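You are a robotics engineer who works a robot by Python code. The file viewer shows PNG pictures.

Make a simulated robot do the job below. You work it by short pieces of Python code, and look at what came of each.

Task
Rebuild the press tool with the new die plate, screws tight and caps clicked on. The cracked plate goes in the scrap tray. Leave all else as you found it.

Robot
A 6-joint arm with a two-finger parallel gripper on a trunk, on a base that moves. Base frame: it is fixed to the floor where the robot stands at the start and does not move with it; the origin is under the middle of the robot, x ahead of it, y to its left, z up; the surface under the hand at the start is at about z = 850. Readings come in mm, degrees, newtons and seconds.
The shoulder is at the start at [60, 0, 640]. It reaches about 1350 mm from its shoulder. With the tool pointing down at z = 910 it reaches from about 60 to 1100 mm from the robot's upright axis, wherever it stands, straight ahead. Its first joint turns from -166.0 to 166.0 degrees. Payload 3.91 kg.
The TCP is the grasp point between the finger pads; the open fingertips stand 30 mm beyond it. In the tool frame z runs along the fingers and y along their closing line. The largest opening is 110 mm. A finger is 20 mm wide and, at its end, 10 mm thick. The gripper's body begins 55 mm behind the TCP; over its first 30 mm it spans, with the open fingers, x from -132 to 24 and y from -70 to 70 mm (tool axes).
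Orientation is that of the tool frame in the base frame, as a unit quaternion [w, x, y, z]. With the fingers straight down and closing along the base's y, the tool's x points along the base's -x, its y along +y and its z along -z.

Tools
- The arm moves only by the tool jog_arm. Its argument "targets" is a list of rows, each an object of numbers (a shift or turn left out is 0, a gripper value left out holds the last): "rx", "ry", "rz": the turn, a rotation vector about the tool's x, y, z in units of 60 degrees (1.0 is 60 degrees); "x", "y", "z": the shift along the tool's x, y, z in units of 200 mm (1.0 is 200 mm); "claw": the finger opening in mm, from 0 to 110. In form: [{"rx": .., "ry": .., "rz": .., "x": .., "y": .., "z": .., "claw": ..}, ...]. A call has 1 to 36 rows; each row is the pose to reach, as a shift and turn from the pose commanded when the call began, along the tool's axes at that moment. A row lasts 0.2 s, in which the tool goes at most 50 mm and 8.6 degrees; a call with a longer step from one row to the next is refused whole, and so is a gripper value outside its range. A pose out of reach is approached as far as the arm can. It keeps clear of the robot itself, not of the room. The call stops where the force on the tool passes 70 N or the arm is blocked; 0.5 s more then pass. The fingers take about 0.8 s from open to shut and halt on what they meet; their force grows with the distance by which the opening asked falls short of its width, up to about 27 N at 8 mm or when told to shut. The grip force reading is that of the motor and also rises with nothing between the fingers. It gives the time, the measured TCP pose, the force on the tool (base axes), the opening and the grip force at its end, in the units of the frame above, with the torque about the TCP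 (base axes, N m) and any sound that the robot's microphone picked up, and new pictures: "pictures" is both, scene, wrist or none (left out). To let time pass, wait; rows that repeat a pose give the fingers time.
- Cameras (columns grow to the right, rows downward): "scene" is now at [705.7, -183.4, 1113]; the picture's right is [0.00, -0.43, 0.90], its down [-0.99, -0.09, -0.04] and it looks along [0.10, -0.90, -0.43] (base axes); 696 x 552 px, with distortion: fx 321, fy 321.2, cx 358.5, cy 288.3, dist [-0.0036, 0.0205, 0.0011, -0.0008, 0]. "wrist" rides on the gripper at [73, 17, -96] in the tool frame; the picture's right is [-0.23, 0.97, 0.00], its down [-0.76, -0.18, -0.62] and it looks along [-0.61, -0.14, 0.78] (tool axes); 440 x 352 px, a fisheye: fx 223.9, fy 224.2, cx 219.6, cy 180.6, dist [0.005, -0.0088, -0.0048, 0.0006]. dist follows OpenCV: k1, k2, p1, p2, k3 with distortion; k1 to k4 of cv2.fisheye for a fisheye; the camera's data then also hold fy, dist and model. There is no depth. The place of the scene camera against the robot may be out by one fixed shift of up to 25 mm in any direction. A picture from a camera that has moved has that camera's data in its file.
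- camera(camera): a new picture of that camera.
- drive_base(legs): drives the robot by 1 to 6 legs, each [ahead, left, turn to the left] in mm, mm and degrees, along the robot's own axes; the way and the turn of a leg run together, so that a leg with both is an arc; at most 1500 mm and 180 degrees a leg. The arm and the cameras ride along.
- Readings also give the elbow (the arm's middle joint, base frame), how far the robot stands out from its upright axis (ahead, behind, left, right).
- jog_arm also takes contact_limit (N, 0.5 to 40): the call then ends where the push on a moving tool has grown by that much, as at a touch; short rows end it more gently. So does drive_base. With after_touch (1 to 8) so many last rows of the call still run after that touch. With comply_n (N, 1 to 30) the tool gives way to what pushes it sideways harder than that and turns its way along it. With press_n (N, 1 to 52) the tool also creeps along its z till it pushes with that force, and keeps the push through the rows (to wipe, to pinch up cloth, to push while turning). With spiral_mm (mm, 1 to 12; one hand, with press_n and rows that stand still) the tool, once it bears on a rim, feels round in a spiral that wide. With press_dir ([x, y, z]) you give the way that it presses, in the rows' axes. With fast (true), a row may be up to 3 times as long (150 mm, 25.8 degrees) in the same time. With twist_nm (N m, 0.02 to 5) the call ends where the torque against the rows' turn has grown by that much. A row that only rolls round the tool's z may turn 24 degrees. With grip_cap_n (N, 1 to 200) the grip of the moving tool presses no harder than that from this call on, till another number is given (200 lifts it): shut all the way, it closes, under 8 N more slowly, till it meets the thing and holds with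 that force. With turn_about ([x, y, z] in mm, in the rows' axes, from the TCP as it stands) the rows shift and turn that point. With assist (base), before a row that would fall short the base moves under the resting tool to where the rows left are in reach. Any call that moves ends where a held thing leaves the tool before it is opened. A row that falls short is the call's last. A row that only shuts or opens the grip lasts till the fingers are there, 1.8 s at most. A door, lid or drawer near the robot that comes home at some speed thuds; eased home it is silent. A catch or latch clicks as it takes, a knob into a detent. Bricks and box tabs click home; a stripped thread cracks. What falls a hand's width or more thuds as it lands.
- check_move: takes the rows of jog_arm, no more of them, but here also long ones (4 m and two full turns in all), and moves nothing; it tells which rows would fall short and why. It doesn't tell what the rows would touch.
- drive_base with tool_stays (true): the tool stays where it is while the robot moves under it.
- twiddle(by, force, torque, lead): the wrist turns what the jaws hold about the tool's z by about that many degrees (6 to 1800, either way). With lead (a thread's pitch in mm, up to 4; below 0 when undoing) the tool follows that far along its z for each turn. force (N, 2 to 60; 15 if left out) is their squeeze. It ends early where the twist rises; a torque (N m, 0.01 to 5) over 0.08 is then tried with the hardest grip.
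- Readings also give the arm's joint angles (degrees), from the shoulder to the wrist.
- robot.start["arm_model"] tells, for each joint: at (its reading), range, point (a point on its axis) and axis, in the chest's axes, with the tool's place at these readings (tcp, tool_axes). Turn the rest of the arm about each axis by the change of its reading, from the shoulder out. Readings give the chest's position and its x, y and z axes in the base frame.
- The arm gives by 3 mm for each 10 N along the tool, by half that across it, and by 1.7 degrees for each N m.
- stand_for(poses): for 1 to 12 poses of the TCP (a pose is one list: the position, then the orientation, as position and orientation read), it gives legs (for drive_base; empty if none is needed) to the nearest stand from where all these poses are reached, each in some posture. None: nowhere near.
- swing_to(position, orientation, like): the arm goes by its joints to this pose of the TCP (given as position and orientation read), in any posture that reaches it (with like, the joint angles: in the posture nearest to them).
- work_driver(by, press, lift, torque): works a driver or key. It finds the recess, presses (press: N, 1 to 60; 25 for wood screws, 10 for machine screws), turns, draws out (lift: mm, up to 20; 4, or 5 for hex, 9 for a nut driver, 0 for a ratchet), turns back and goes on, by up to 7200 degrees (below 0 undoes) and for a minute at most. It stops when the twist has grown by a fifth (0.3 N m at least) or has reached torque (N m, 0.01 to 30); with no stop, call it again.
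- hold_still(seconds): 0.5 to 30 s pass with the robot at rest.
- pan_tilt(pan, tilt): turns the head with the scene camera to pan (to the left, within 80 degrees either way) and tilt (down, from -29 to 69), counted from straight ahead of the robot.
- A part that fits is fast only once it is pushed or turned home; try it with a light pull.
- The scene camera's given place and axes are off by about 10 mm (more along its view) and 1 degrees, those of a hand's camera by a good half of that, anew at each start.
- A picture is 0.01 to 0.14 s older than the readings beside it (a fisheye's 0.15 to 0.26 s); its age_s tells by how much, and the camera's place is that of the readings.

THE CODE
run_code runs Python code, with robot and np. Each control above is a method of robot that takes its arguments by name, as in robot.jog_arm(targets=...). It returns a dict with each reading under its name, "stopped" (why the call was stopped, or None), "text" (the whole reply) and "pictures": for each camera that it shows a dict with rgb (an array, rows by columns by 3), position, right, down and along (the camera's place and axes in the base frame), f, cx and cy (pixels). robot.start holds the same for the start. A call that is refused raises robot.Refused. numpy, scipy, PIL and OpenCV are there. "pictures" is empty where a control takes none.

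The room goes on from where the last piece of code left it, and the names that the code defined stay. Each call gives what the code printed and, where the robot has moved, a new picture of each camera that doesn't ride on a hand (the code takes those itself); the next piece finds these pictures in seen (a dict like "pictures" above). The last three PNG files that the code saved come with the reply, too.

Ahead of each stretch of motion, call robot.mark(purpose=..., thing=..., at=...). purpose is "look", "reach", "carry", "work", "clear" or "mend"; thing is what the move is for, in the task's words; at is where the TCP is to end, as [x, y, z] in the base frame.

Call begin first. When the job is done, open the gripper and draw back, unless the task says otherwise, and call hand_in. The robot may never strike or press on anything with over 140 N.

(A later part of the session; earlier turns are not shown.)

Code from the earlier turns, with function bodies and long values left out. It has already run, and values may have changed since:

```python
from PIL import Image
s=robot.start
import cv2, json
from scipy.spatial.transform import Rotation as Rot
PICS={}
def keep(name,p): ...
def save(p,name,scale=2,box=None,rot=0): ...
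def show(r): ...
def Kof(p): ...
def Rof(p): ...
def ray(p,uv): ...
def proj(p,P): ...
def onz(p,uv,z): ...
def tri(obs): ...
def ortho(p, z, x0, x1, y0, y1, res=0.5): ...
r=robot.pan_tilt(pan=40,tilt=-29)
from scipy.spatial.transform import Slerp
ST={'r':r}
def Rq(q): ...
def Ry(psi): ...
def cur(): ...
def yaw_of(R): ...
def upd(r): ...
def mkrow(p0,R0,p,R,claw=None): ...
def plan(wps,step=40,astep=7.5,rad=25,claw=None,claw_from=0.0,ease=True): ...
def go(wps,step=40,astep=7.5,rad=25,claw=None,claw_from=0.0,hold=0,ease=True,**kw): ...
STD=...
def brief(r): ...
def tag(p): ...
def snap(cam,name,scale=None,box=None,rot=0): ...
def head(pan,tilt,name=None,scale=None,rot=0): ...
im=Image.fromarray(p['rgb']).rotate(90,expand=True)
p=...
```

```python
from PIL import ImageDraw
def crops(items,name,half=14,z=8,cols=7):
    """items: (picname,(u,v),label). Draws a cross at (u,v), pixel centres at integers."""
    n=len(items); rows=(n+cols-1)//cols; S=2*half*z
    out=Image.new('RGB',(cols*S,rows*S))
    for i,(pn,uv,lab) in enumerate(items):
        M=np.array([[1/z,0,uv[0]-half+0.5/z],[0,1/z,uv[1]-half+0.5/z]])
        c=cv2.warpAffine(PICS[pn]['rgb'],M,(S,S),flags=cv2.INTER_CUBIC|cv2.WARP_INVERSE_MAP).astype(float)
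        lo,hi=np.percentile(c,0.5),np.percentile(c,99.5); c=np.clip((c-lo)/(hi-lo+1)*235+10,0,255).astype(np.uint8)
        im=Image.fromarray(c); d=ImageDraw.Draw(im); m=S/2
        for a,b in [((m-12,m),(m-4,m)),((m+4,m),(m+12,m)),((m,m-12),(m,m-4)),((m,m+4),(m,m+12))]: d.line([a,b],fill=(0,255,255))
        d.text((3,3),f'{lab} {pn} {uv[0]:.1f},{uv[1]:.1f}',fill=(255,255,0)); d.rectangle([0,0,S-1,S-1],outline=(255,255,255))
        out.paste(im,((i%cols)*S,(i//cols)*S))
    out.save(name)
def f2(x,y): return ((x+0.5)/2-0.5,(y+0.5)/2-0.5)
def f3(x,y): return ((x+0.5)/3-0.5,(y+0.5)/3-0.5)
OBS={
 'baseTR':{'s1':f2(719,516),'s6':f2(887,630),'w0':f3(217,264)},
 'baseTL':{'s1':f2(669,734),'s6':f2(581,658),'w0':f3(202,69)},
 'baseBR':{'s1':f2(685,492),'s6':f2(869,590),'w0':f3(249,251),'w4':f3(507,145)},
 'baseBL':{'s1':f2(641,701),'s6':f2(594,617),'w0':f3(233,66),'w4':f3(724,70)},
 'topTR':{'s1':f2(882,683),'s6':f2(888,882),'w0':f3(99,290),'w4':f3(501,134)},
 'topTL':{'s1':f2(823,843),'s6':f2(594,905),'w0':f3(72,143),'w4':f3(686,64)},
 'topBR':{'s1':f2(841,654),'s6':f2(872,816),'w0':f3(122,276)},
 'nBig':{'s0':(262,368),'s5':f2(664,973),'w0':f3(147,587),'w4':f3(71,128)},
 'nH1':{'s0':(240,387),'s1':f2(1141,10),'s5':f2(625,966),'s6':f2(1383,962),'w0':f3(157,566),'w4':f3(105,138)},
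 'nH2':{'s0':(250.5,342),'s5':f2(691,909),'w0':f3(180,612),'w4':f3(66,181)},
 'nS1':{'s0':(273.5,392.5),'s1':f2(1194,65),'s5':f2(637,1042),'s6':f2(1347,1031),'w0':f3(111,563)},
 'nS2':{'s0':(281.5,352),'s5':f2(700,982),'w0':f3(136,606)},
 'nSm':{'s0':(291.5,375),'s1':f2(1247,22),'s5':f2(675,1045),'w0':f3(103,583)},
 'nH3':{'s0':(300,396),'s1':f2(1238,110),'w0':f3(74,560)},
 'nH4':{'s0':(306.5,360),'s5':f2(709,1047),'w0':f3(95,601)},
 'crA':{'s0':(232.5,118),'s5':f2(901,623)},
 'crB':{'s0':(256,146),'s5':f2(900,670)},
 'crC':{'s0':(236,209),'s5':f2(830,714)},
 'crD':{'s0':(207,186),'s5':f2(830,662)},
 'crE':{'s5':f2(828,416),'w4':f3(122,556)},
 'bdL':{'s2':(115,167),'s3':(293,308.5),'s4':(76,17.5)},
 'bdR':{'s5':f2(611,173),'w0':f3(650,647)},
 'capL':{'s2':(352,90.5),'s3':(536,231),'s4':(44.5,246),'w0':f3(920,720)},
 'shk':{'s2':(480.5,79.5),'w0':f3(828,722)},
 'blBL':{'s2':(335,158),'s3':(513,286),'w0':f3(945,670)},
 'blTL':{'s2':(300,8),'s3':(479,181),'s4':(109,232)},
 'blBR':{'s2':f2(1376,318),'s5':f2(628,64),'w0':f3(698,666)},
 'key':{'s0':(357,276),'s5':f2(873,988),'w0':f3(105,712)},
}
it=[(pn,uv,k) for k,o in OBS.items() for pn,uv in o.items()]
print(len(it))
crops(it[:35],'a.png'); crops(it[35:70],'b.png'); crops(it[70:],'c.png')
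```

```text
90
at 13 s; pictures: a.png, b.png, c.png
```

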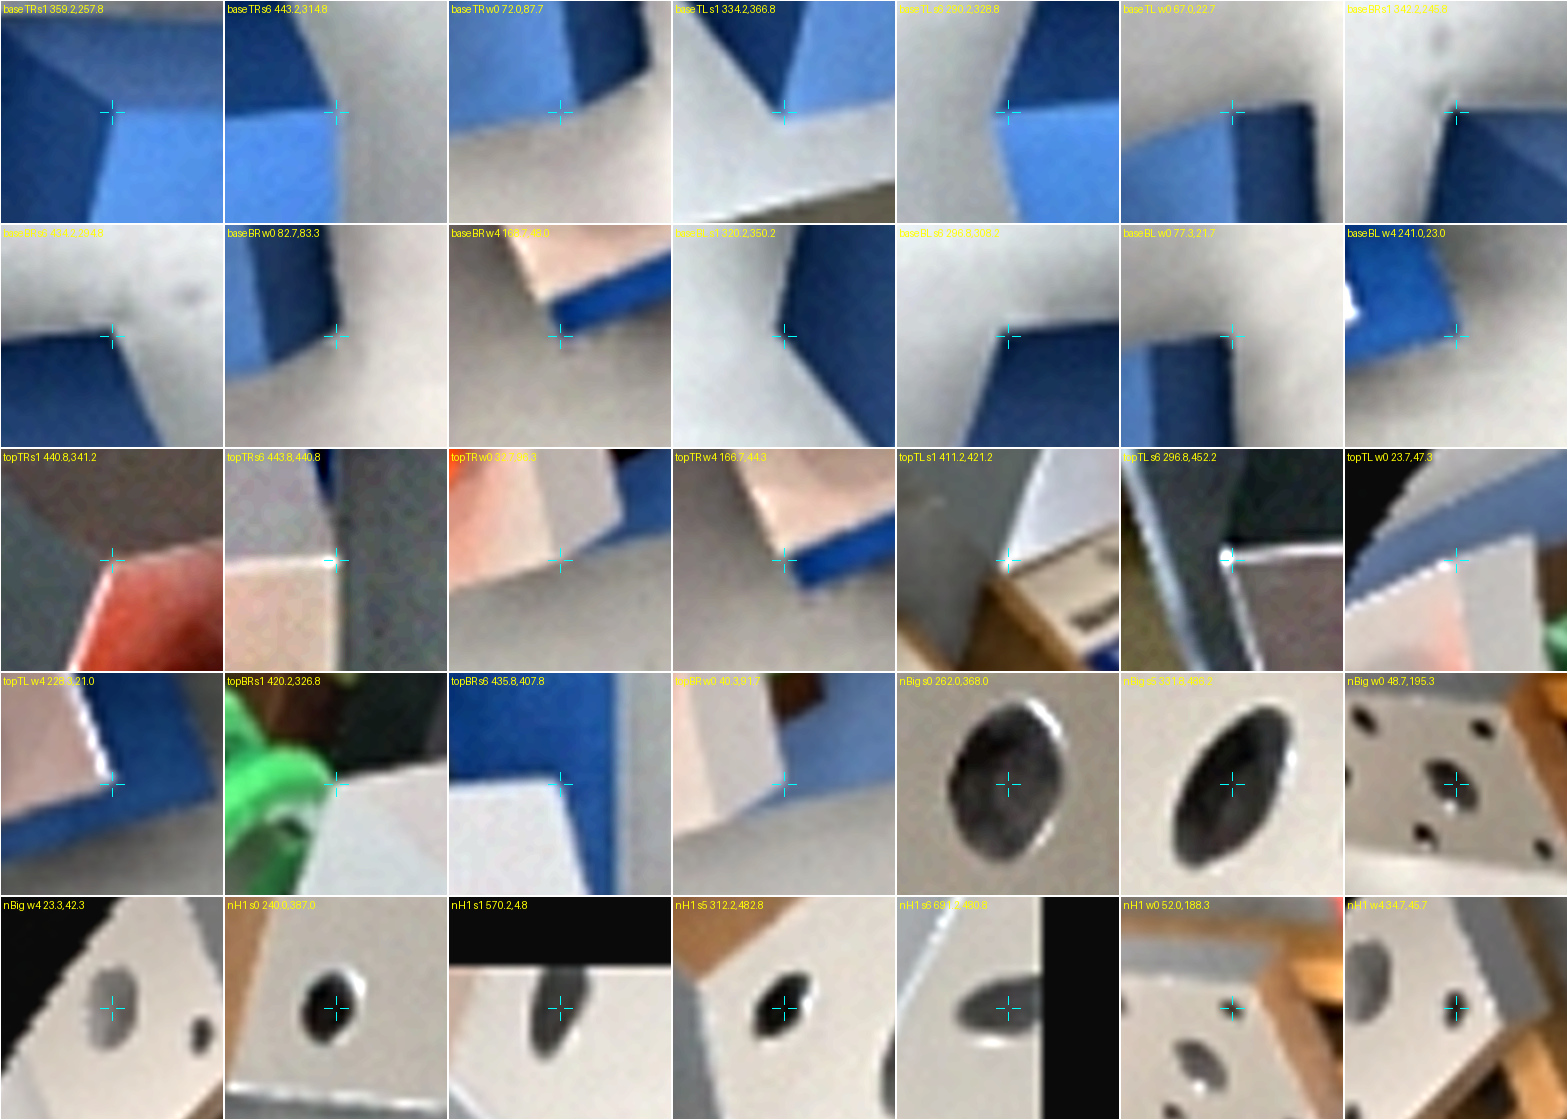

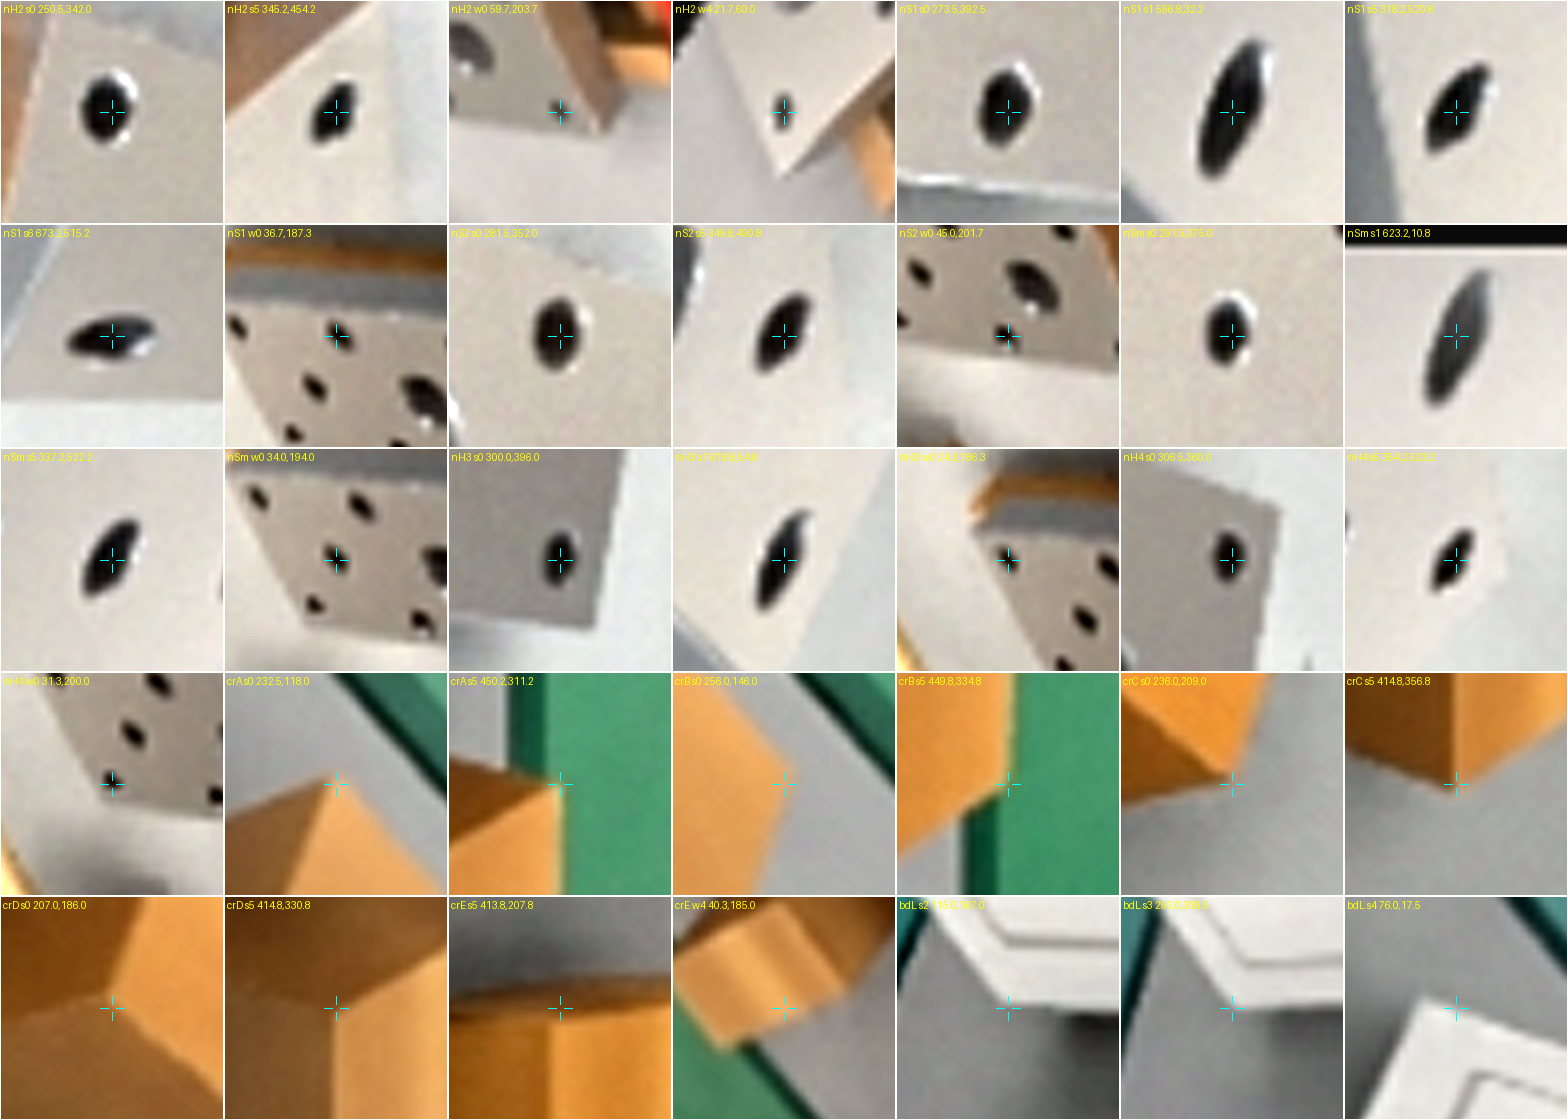

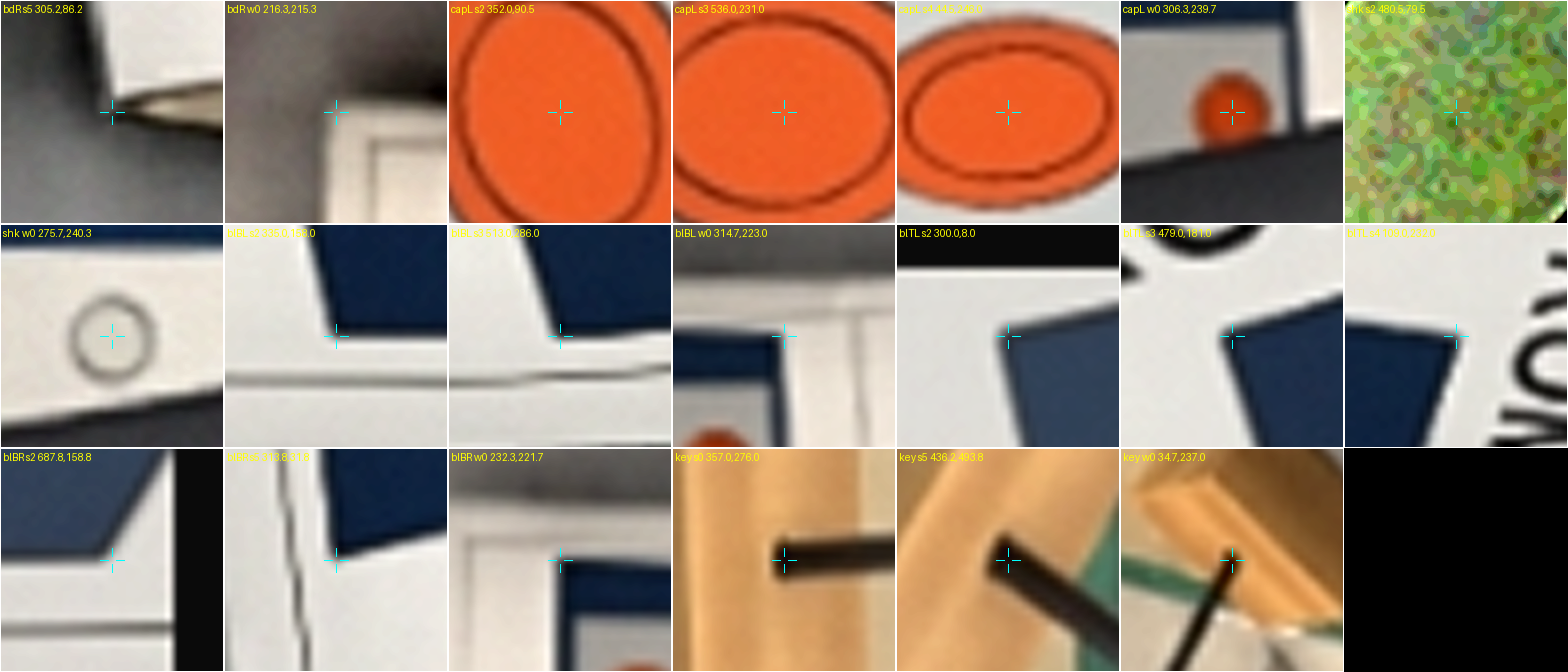

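```python
def adj(k,**kw):
    for pn,d in kw.items():
        if d is None: OBS[k].pop(pn)
        else: OBS[k][pn]=(OBS[k][pn][0]+d[0]/8,OBS[k][pn][1]+d[1]/8)
adj('baseTR',s1=(0,-4),s6=(-1,-5),w0=(20,-5));adj('baseTL',s1=(-5,4),s6=(-16,2),w0=(-3,-2))
adj('baseBR',s1=(-10,-3),s6=(0,-10),w0=(5,-5),w4=None);adj('baseBL',s1=(-5,3),s6=(-8,-7),w0=(2,0),w4=None)
adj('topTR',s1=(0,-2),s6=(1,0),w0=(0,-2));adj('topTL',s1=(-7,5),s6=(-12,-5),w0=(-2,0),w4=(0,-2));adj('topBR',s1=(-3,-2),s6=(-3,-5))
adj('nBig',s0=(-2,-2),s5=(0,2),w0=(-3,2));adj('nH1',s0=(-4,-2),s1=None,s5=(-2,-2),s6=None,w0=(-2,0),w4=(-2,0))
adj('nH2',s0=(-4,-3),s5=(-2,0),w0=(-2,0),w4=(-2,0));adj('nS1',s0=(-2,-5),s1=(1,-3),s5=(3,-4),s6=(0,2),w0=(3,0))
adj('nS2',s0=(-3,-2),s5=(0,-3),w0=(-3,2));adj('nSm',s0=(-3,-5),s1=(2,0),s5=(0,-2));adj('nH3',s0=(-1,-2),s1=(-1,0));adj('nH4',s0=(-3,-3),s5=(-3,0))
adj('crA',s0=(-4,-12),s5=(0,-3));adj('crB',s0=(10,-15),s5=(4,0));adj('crC',s0=(0,-6),s5=(-3,10));adj('crD',s0=(-5,-10),s5=(0,2))
OBS.pop('crE');OBS.pop('key')
adj('bdL',s2=(-10,-5),s3=(-5,2),s4=(-35,-12));adj('bdR',s5=(4,-10),w0=(-10,-10));adj('capL',s2=(0,4),s3=(-5,0))
adj('blBL',s2=(-3,0),s3=(-3,0),w0=(-3,0));adj('blTL',s2=(-10,-5),s3=(-12,-3),s4=(2,0));adj('blBR',s2=(-8,-3),s5=(-3,0),w0=(-3,-2))
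from scipy.optimize import least_squares
from scipy.sparse import lil_matrix
def rv(w): return Rot.from_rotvec(np.radians(w)).as_matrix()
CAL={'scene':np.zeros(6),'wrist':np.zeros(6),'shift':np.zeros(3)}
def cam(p,cal=None,dp=None):
    """calibrated copy of a picture's camera"""
    cal=cal or CAL
    if isinstance(p,str): p=PICS[p]
    k='wrist' if p['model']=='fisheye' else 'scene'; c=cal[k]; R=Rof(p)
    pos=p['position']+R@c[:3]+(cal['shift'] if k=='scene' else 0); R=R@rv(c[3:])
    if dp is None: dp=p.get('dp')
    if dp is not None: pos=pos+dp[:3]; R=rv(dp[3:])@R
    q=dict(p); q['position']=pos;q['right'],q['down'],q['along']=R.T; return q
def BA(OBS,sp=0.6,sr=0.2,sig=0.5,extra=None,shift_sd=8,verbose=True):
    keys=[k for k in OBS if len(OBS[k])>1]; pns=sorted({pn for k in keys for pn in OBS[k]})
    X0=np.array([tri([(cam(pn),np.array(uv)) for pn,uv in OBS[k].items()])[0] for k in keys])
    per={pn:([i for i,k in enumerate(keys) if pn in OBS[k]],np.array([OBS[k][pn] for k in keys if pn in OBS[k]])) for pn in pns}
    n0=15+6*len(pns)
    def un(x): return {'scene':x[:6],'wrist':x[6:12],'shift':x[12:15]},x[15:n0].reshape(-1,6),x[n0:].reshape(-1,3)
    def f(x):
        cal,dp,X=un(x); out=[]
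        for j,pn in enumerate(pns):
            ii,uv=per[pn]; e=(proj(cam(pn,cal,dp[j]),X[ii])-uv)/sig
            m=np.linalg.norm(e,axis=1,keepdims=True)+1e-9; e=e*np.sqrt(2*4*np.log1p(m**2/8))/m
            out.append(e.ravel())
        out+= [cal['scene']/[10,10,15,1,1,1],cal['wrist']/[5,5,8,.7,.7,.7],cal['shift']/shift_sd,(dp/[sp,sp,sp,sr,sr,sr]).ravel()]
        if extra: out.append(np.array(extra(cal,dict(zip(keys,X)))))
        return np.concatenate(out)
    x0=np.r_[CAL['scene'],CAL['wrist'],CAL['shift'],np.zeros(6*len(pns)),X0.ravel()]
    sol=least_squares(f,x0,max_nfev=60); cal,dp,X=un(sol.x)
    sd=np.sqrt(np.diag(np.linalg.pinv(sol.jac.T@sol.jac)))
    if verbose:
        print(cal,'\nsd',sd[:15],'cost',sol.cost,len(sol.fun)-len(x0))
        for j,pn in enumerate(pns):
            ii,uv=per[pn]; e=np.linalg.norm(proj(cam(pn,cal,dp[j]),X[ii])-uv,axis=1)
            print(pn,dp[j],'n',len(e),'med %.2f'%np.median(e),[(keys[ii[a]],round(e[a],1)) for a in np.where(e>1.5)[0]])
    return cal,dict(zip(pns,dp)),dict(zip(keys,X))
cal,dps,X=BA(OBS,sig=2,verbose=False); CAL.update(cal)
cal,dps,X=BA(OBS); CAL.update(cal)
for k,v in X.items(): print(k,v)
```

```text
{'scene': array([ 3.84,  7.15, 24.15,  0.37, -0.54,  0.49]), 'wrist': array([-3.47,  1.4 , -5.32, -0.2 , -0.5 , -0.06]), 'shift': array([ 1.78,  0.48, -6.4 ])} 
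sd [0.95 0.88 1.53 0.15 0.2  0.13 1.76 3.27 4.12 0.27 0.24 0.24 1.69 1.42 5.04] cost 39.942617756868984 84
s0 [ 0.05  0.07  0.12 -0.08 -0.01 -0.02] n 12 med 0.09 []
s1 [-0.04 -0.01  0.09  0.   -0.03 -0.05] n 10 med 0.15 []
s2 [ 0.15  0.15  0.1   0.08 -0.08  0.03] n 6 med 0.07 []
s3 [-0.13 -0.03 -0.07 -0.04  0.08 -0.04] n 4 med 0.14 []
s4 [-0.06  0.02 -0.04  0.02  0.03  0.01] n 3 med 0.10 []
s5 [-0.04 -0.27 -0.08 -0.02  0.02 -0.04] n 13 med 0.15 []
s6 [ 0.08  0.07 -0.17  0.04  0.03  0.06] n 8 med 0.10 [('nS1', np.float64(38.5))]
w0 [-0.05 -0.02  0.1  -0.07  0.02 -0.01] n 20 med 0.32 []
w4 [ 0.04  0.02 -0.07  0.04  0.02 -0.01] n 5 med 0.13 []
baseTR [ 512.01 -251.79  883.47]
baseTL [ 425.03 -227.75  882.7 ]
baseBR [ 512.08 -251.37  859.9 ]
baseBL [ 426.4  -226.31  861.12]
topTR [ 494.36 -252.3   959.77]
topTL [ 440.54 -237.18  959.7 ]
topBR [ 494.53 -251.53  944.9 ]
nBig [ 662.52 -437.59  888.11]
nH1 [ 650.28 -411.74  888.02]
nH2 [ 687.1  -421.9   888.19]
nS1 [ 638.12 -453.8   888.31]
nS2 [ 674.75 -463.36  889.  ]
nSm [ 650.45 -480.81  888.04]
nH3 [ 626.05 -495.61  888.7 ]
nH4 [ 662.68 -506.59  888.47]
crA [ 871.1  -383.34  899.77]
crB [ 861.73 -411.36  900.6 ]
crC [ 796.66 -391.87  898.43]
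crD [ 804.1  -360.97  901.18]
bdL [908.64 269.02 868.04]
bdR [ 796.69 -132.85  863.37]
capL [861.92  24.83 906.39]
shk [849.18 -33.15 902.82]
blBL [851.01  47.78 877.1 ]
blTL [884.01  38.64 934.92]
blBR [ 810.4  -105.41  872.42]
at 13 s; pictures: none, as the robot has not moved
```

```python
OBS['nH3']['s6']=OBS['nS1'].pop('s6')
def overlay(pn,name,lines=(),pts=(),box=None,z=4,c=None,gain=None):
    p=PICS[pn]; c=c or cam(pn); box=box or (0,0,p['rgb'].shape[1],p['rgb'].shape[0])
    W,H=int((box[2]-box[0])*z),int((box[3]-box[1])*z)
    M=np.array([[1/z,0,box[0]],[0,1/z,box[1]]])
    a=cv2.warpAffine(p['rgb'],M,(W,H),flags=cv2.INTER_CUBIC|cv2.WARP_INVERSE_MAP)
    if gain: a=(255*(a/255.)**gain).astype(np.uint8)
    im=Image.fromarray(a); d=ImageDraw.Draw(im)
    for L in lines:
        L=np.array(L,float); Q=np.concatenate([np.linspace(L[i],L[i+1],6) for i in range(len(L)-1)])
        uv=(proj(c,Q)-box[:2])*z; d.line([tuple(u) for u in uv],fill=(0,255,255))
    for q in pts:
        u=(proj(c,q)[0]-box[:2])*z; d.line([(u[0]-5,u[1]),(u[0]+5,u[1])],fill=(255,0,255)); d.line([(u[0],u[1]-5),(u[0],u[1]+5)],fill=(255,0,255))
    if name: im.save(name)
    return im
def t2b(pn,Q): p=PICS[pn]; return np.array(Q,float)@p['Rt'].T+p['tcp']
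def fingers(pn,o=None):
    o=(o or PICS[pn]['open'])/2; L=[]
    for sg in(1,-1):
        L.append(t2b(pn,[[10,sg*o,-45],[10,sg*o,30],[-10,sg*o,30],[-10,sg*o,-45]])); L.append(t2b(pn,[[10,sg*o,30],[10,sg*(o+10),30],[10,sg*(o+10),0]]))
    return L
a=overlay('w4',None,fingers('w4'),box=(70,150,170,280),z=8,gain=0.7); b=overlay('w4',None,fingers('w4'),box=(300,115,400,245),z=8,gain=0.7)
def hcat(ims,name):
    o=Image.new('RGB',(sum(i.width for i in ims),max(i.height for i in ims)));x=0
    for i in ims: o.paste(i,(x,0));x+=i.width
    o.save(name)
hcat([a,b],'a.png')
a=overlay('w0',None,box=(70,150,170,280),z=8,gain=0.7); b=overlay('w0',None,box=(300,115,400,245),z=8,gain=0.7);hcat([a,b],'b.png')
```

```text
at 13 s; pictures: a.png, b.png
```

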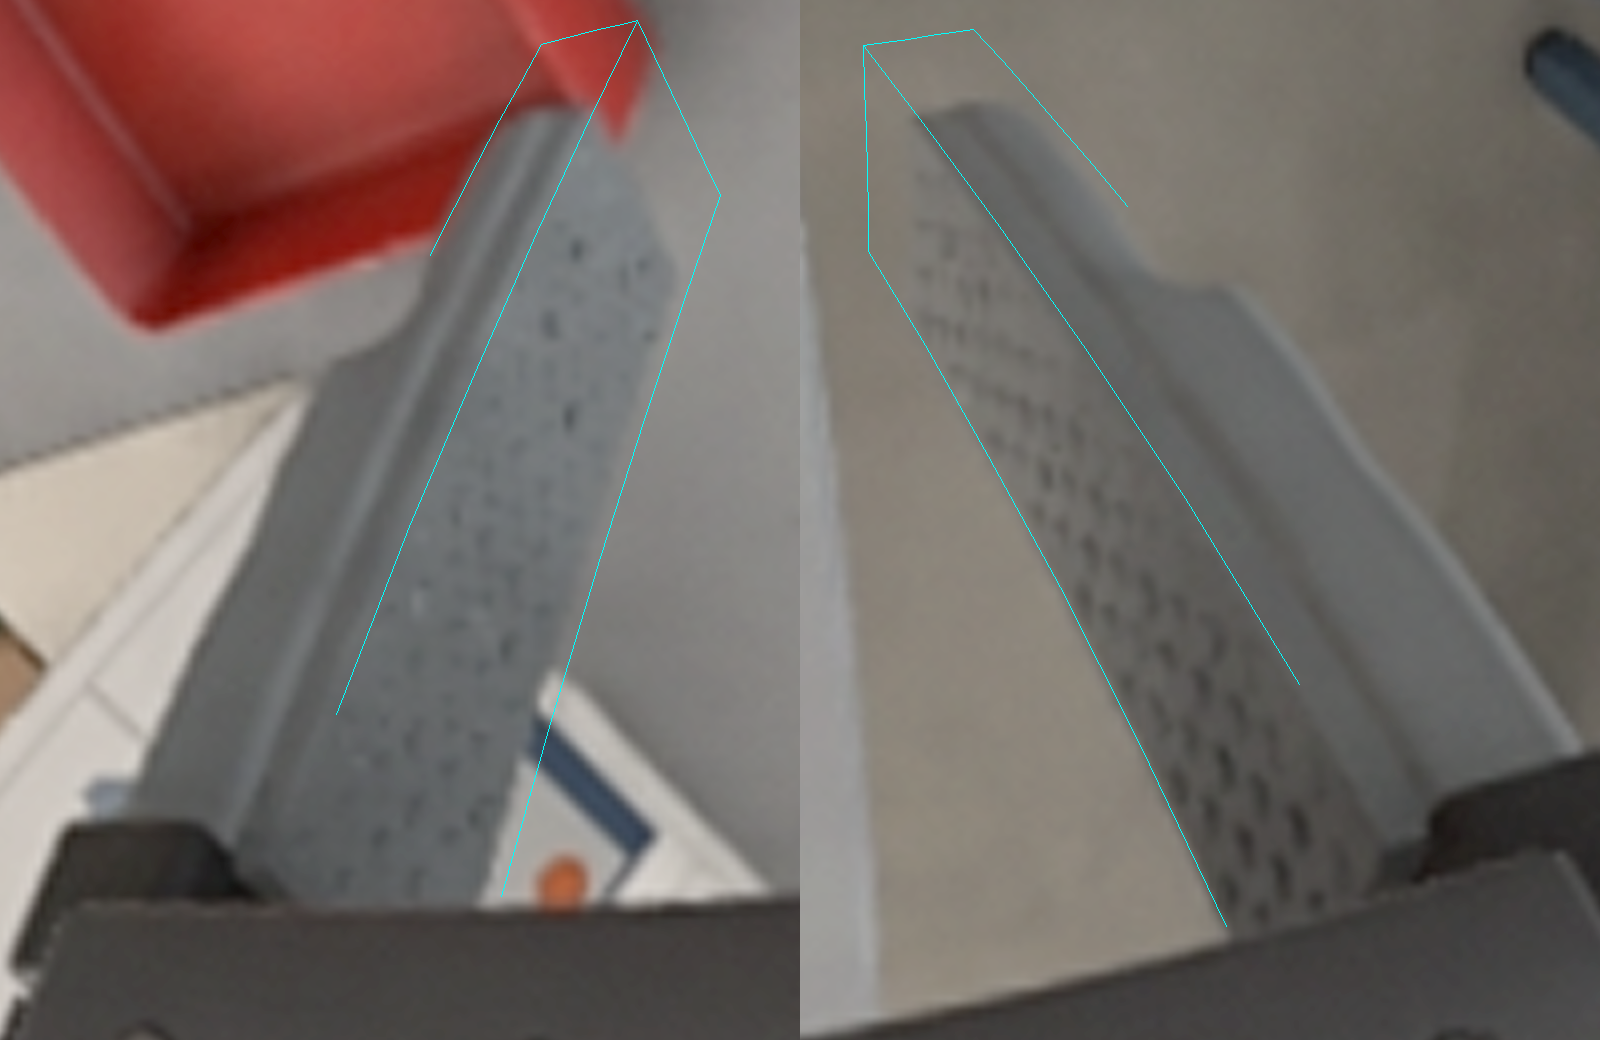

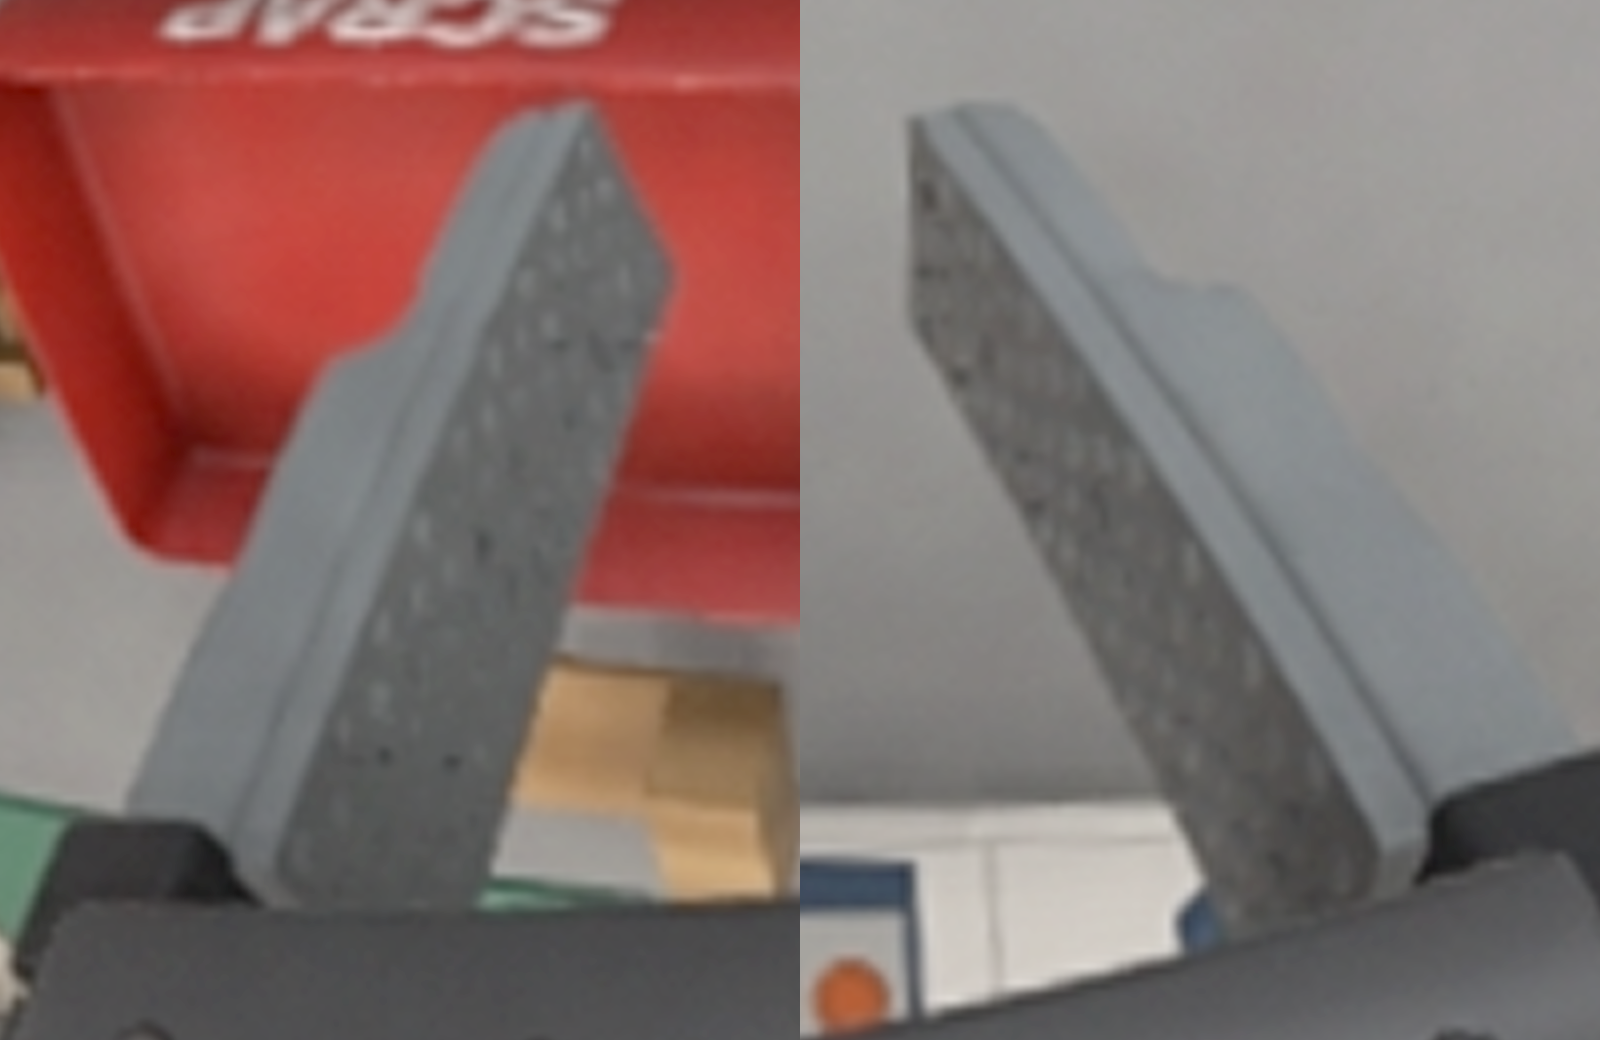

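```python
def Lp(x,y): return (70+x/8,150+y/8)
def Rp(x,y): return (300+(x-800)/8,115+y/8)
FPT=[([10,-55,30],Lp(590,98)),([-10,-55,30],Lp(678,273)),([10,55,30],Rp(910,108)),([-10,55,30],Rp(910,322))]
FED=[([10,-55],Lp(285,835)),([10,-55],Lp(420,490)),([-10,-55],Lp(480,900)),([-10,-55],Lp(580,580)),([10,55],Rp(1375,850)),([10,55],Rp(1150,470)),([-10,55],Rp(1210,880)),([-10,55],Rp(1040,540))]
def wnom():
    ps=[p for p in PICS.values() if p['model']=='fisheye' and 'Rt' in p]
    R=Rot.from_matrix([p['Rt'].T@Rof(p) for p in ps]).mean().as_matrix()
    q=dict(ps[0]); q.pop('dp',None); q['position']=np.array([72.8,16.8,-95.7]); q['right'],q['down'],q['along']=R.T; return q
WN=wnom()
def fing_res(c):
    out=[]
    for Q,uv in FPT: out+=list(proj(c,Q)[0]-uv)
    for xy,uv in FED:
        d=ray(c,uv)[0]; n=np.cross(d,[0,0,1.]); n/=np.linalg.norm(n); out.append(n@(np.r_[xy,0]-c['position'])*1.8)
    return np.array(out)
def extra(cal,X): return list(fing_res(cam(WN,cal))/0.7)
cal,dps,X=BA(OBS,extra=extra); CAL.update(cal)
print(fing_res(cam(WN)),cam(WN)['position'])
for k,v in X.items(): print(k,v)
```

```text
{'scene': array([ 3.88,  7.32, 23.92,  0.36, -0.49,  0.48]), 'wrist': array([-4.31, -6.37,  5.06, -0.39, -0.54, -0.22]), 'shift': array([  2.84,   0.39, -18.64])} 
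sd [0.88 0.68 1.22 0.14 0.18 0.12 0.51 0.56 0.44 0.22 0.2  0.14 1.35 0.95 1.23] cost 25.129754725906785 100
s0 [-0.01  0.13  0.11 -0.04  0.02 -0.04] n 12 med 0.07 []
s1 [-0.09 -0.03  0.12 -0.02 -0.04 -0.02] n 10 med 0.16 []
s2 [ 0.16  0.14  0.11  0.07 -0.09  0.03] n 6 med 0.06 []
s3 [-0.09 -0.03 -0.03 -0.03  0.06 -0.04] n 4 med 0.14 []
s4 [-0.1   0.03 -0.06  0.01  0.06  0.04] n 3 med 0.10 []
s5 [-0.02 -0.3  -0.16 -0.02  0.03 -0.02] n 13 med 0.15 []
s6 [ 0.16  0.06 -0.21 -0.02 -0.01  0.03] n 8 med 0.09 []
w0 [0.01 0.02 0.12 0.03 0.03 0.02] n 20 med 0.32 []
w4 [-0.03 -0.02 -0.02  0.01  0.03 -0.03] n 5 med 0.13 []
[-0.03 -0.32  0.57  0.5  -0.32 -0.15 -0.25  0.17 -0.59 -0.8   1.05  0.38  0.96  1.15 -0.97 -1.14] [ 75.57  13.04 -87.77]
baseTR [ 513.34 -251.73  872.26]
baseTL [ 426.9  -227.65  871.7 ]
baseBR [ 513.44 -251.3   848.85]
baseBL [ 428.31 -226.23  850.28]
topTR [ 495.66 -252.18  948.22]
topTL [ 442.08 -237.08  948.13]
topBR [ 495.83 -251.48  933.37]
nBig [ 663.32 -435.97  877.45]
nH1 [ 651.15 -410.36  877.28]
nH2 [ 687.74 -420.36  877.54]
nS1 [ 639.08 -451.96  877.71]
nS2 [ 675.47 -461.44  878.44]
nSm [ 651.34 -478.76  877.5 ]
nH3 [ 627.13 -493.32  878.2 ]
nH4 [ 663.47 -504.19  878.04]
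crA [ 870.3  -381.86  889.23]
crB [ 860.95 -409.6   890.12]
crC [ 796.56 -390.51  887.73]
crD [ 804.   -359.87  890.4 ]
bdL [909.92 269.31 855.29]
bdR [ 797.2  -133.12  851.89]
capL [862.8   24.53 894.21]
shk [850.03 -33.48 890.71]
blBL [851.92  47.48 864.84]
blTL [884.88  38.35 922.75]
blBR [ 811.11 -105.66  860.61]
at 13 s; pictures: none, as the robot has not moved
```

```python
for pn,d in dps.items(): PICS[pn]['dp']=d
overlay('s1','a.png',box=(310,230,620,430),z=5,gain=0.7)
c=cam('s1')
print('base far',onz(c,f2(1046,521),872),'top far',onz(c,f2(1181,625),948.2))
print(tri([(cam('s1'),np.array(f2(936,788))),(cam('s6'),np.array(f2(752,1058))),(cam('w4'),np.array(f3(558,33)))]))
```

```text
base far [[ 455.44 -453.79  872.  ]] top far [[ 438.63 -443.42  948.2 ]]
(array([ 463.6 , -263.41,  964.38]), [array([2. , 1.4]), array([-0.3, -4.7]), array([-0.3, -0.1])])
at 13 s; pictures: a.png
```

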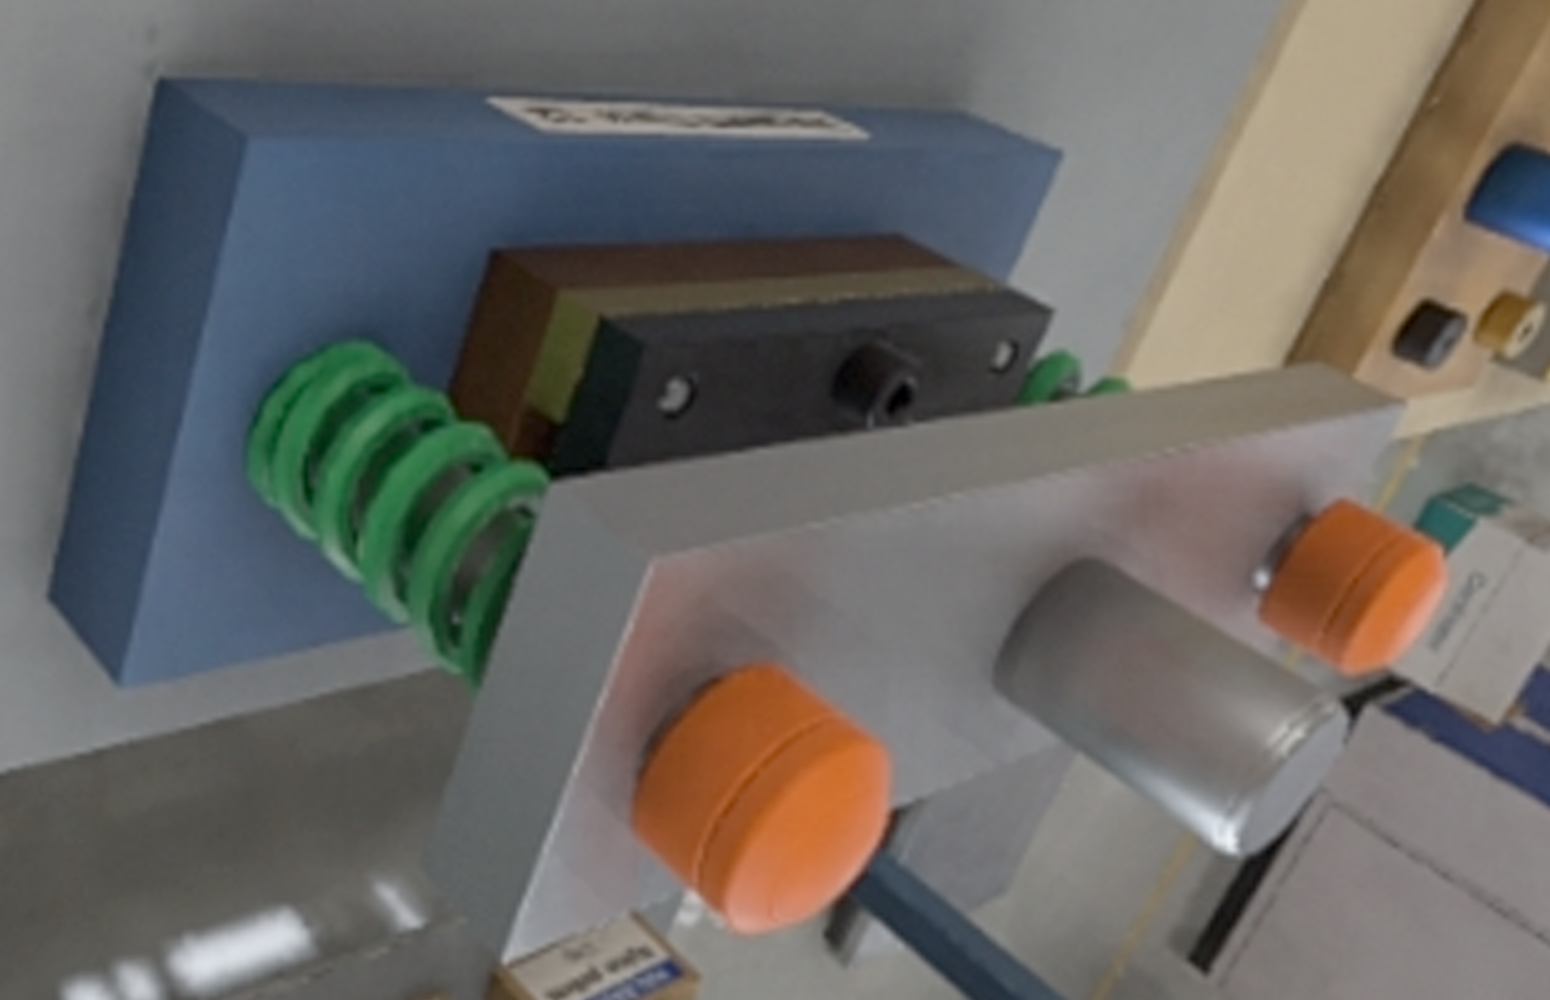

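```python
TOOL={'c':np.array([441.3,-340.6]),'psi':74.0}
def L2B(Q,F=None):
    F=F or TOOL; Q=np.array(Q,float); a=np.radians(F['psi']); u=np.array([np.cos(a),np.sin(a),0]); v=np.array([-np.sin(a),np.cos(a),0])
    return np.r_[F['c'],0]+Q[...,0:1]*u+Q[...,1:2]*v+Q[...,2:3]*np.array([0,0,1.])
def B2L(Pt,F=None):
    F=F or TOOL; Pt=np.array(Pt,float); a=np.radians(F['psi']); d=Pt-np.r_[F['c'],0]
    return np.stack([d[...,0]*np.cos(a)+d[...,1]*np.sin(a),-d[...,0]*np.sin(a)+d[...,1]*np.cos(a),d[...,2]],-1)
def rect(a,b,z,u=0,v=0,F=None): return L2B([[u+a,v+b,z],[u+a,v-b,z],[u-a,v-b,z],[u-a,v+b,z],[u+a,v+b,z]],F)
def circ(u,v,z,r,F=None): t=np.linspace(0,2*np.pi,25); return L2B(np.c_[u+r*np.cos(t),v+r*np.sin(t),np.full(25,z)],F)
def s1p(x,y): return (310+x/5,230+y/5)
def online(pn,uv,u,v,F=None):
    c=cam(pn); d=ray(c,uv)[0]; q=L2B([u,v,0],F); t=(q[:2]-c['position'][:2])@d[:2]/(d[:2]@d[:2]); return B2L(c['position']+t*d,F)
c=cam('s1')
print('die bottom',B2L(onz(c,[s1p(493,251),s1p(900,234)],872)))
for xy in [(556,291),(602,316),(643,342)]: print(online('s1',s1p(*xy),50,-27))
print('pins',B2L(onz(c,[s1p(677,395),s1p(1004,355)],902)),'screw',B2L(onz(c,[s1p(897,397)],910)))
print('shank',online('s1',s1p(1290,778),0,0),'farcap',online('s1',s1p(1410,598),-80,0))
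M=[rect(105,45,872),rect(100,28,948),rect(100,28,933),rect(50,27,902),circ(80,0,951,11),circ(80,0,965,11),circ(-80,0,951,11),circ(-80,0,965,11),circ(0,0,948,10),circ(0,0,982,10),circ(80,0,872,12),circ(0,-19,902,5),circ(0,-19,910,5)]
overlay('s1','a.png',M,box=(310,230,620,430),z=5,gain=0.7)
a=overlay('s6',None,M,box=(280,280,460,552),z=4,gain=0.7);b=overlay('w4',None,M,box=(140,0,250,60),z=7,gain=0.7);hcat([a,b],'b.png')
```

```text
die bottom [[ 53.12 -26.56 872.  ]
 [-56.93 -27.02 872.  ]]
[ 50.69 -25.45 884.3 ]
[ 50.48 -25.9  893.76]
[ 50.49 -25.87 902.09]
pins [[ 38.18 -16.12 902.  ]
 [-53.13 -16.27 902.  ]] screw [[ -7.56 -16.01 910.  ]]
shank [ -0.07  -0.15 982.95] farcap [-80.86  -2.61 966.95]
at 13 s; pictures: a.png, b.png
```

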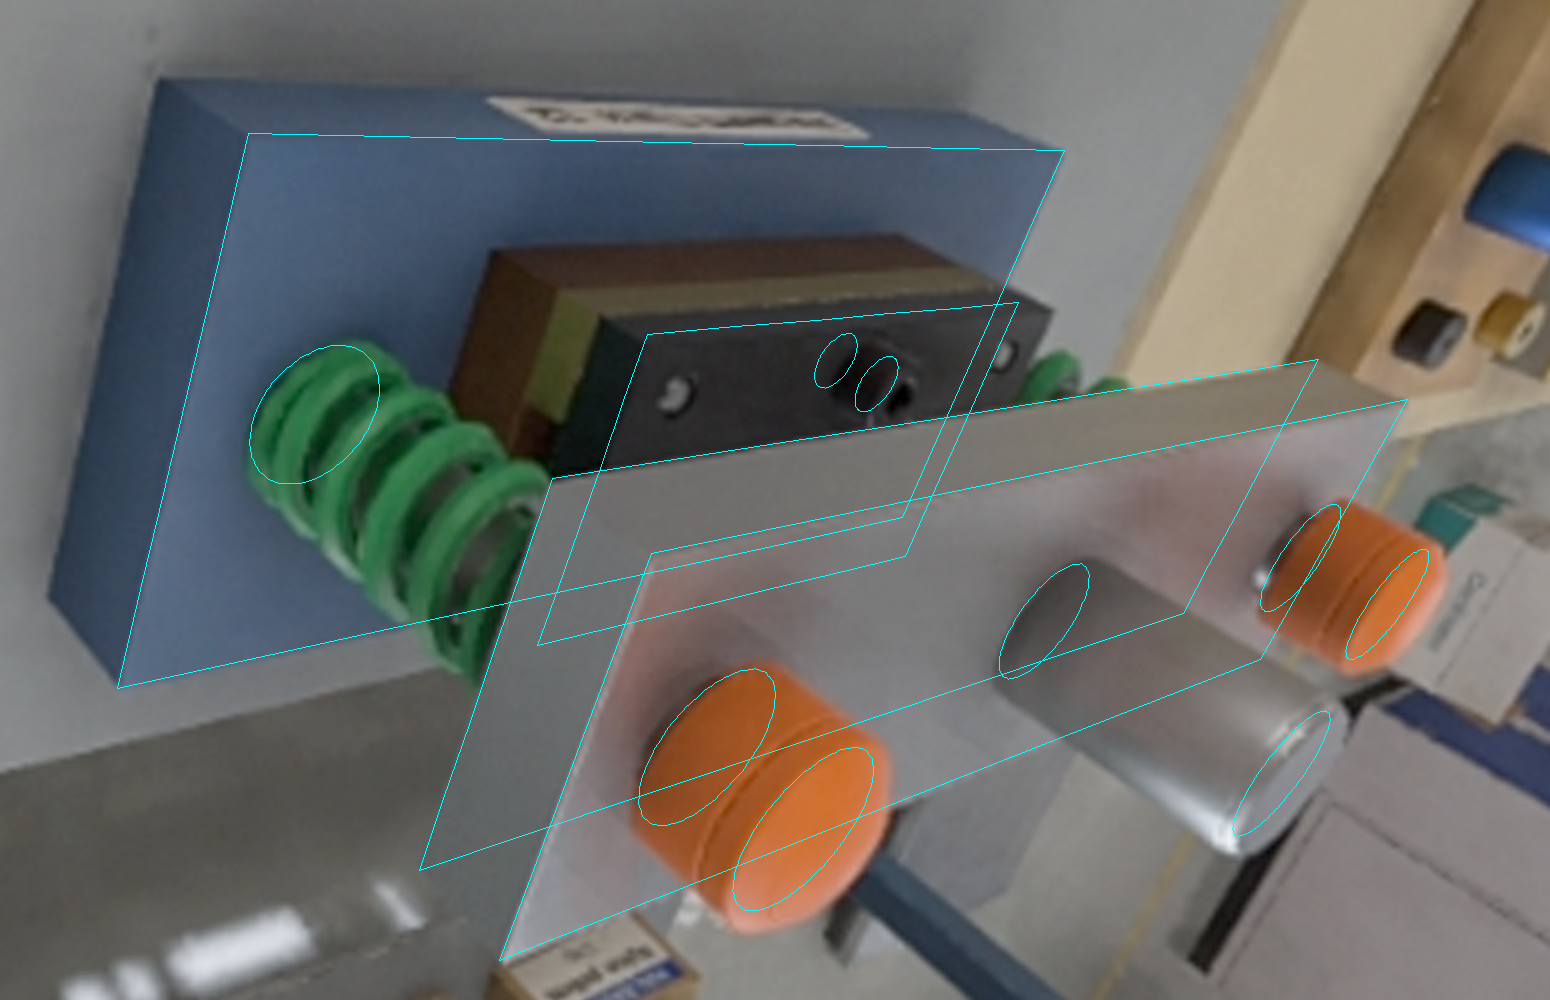

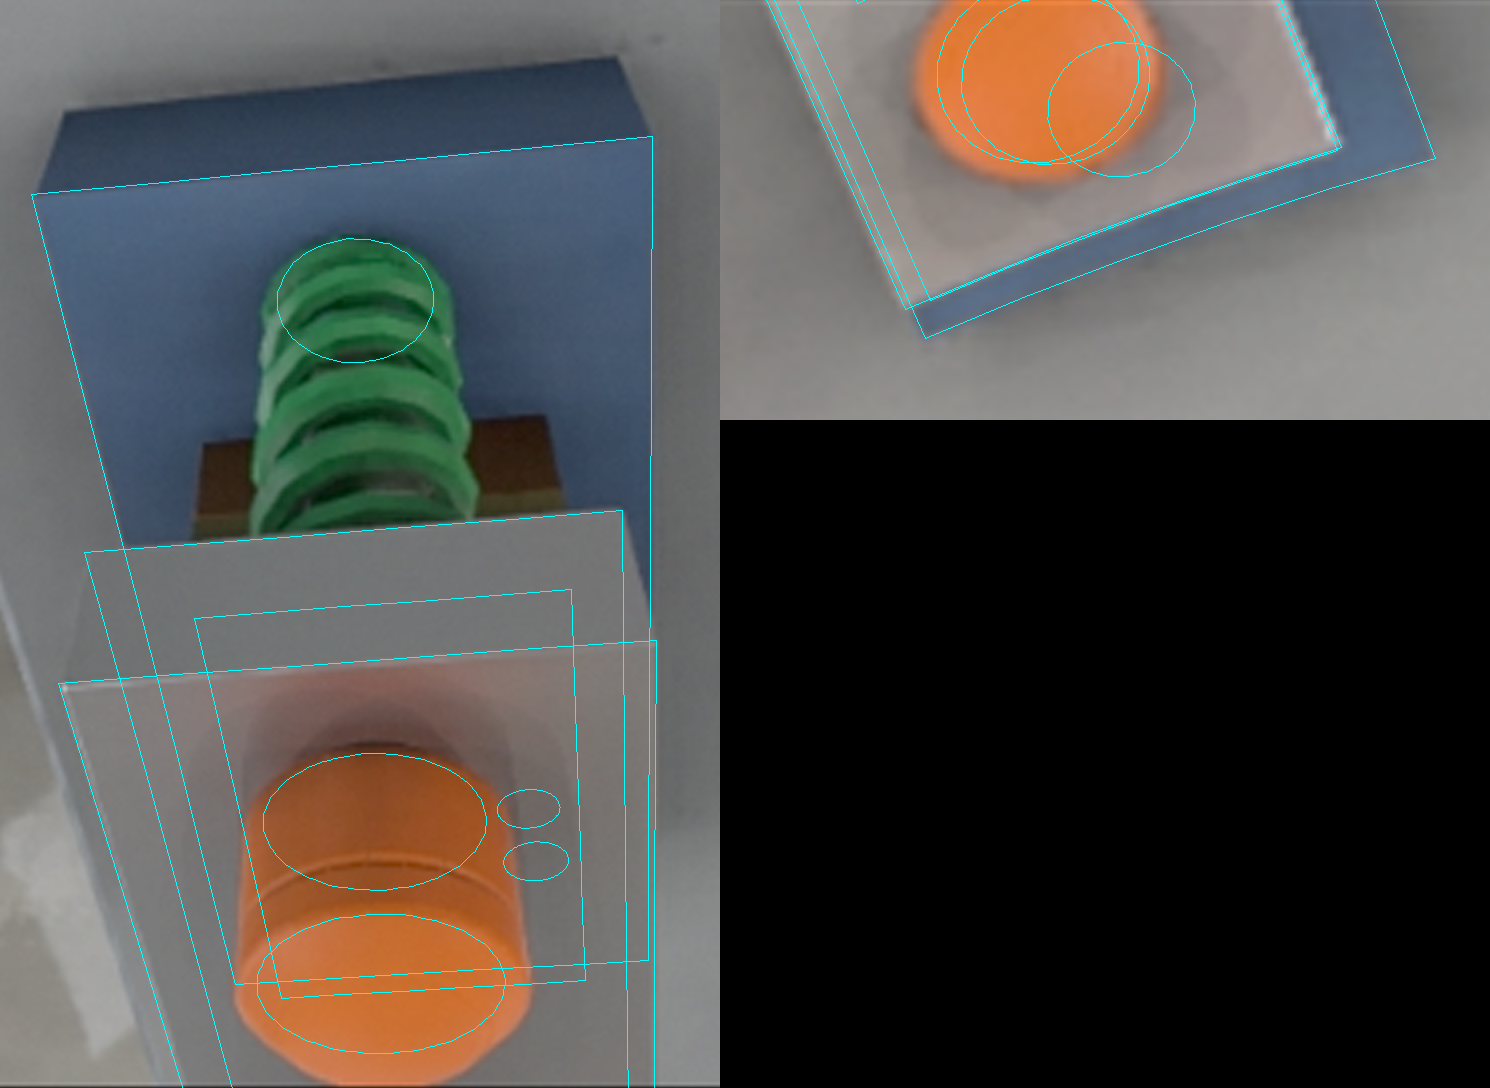

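```python
a=overlay('s0',None,box=(170,230,440,420),z=5,gain=0.7); a.rotate(90,expand=True).save('a.png')
a=overlay('s5',None,box=(270,390,520,552),z=6,gain=0.7); a.save('b.png')
ims=[Image.fromarray(ortho(cam(n_),850,300,960,-700,300,1.3)) for n_ in ['w0','w4']]
hcat(ims,'c.png')
```

```text
at 13 s; pictures: a.png, b.png, c.png
```

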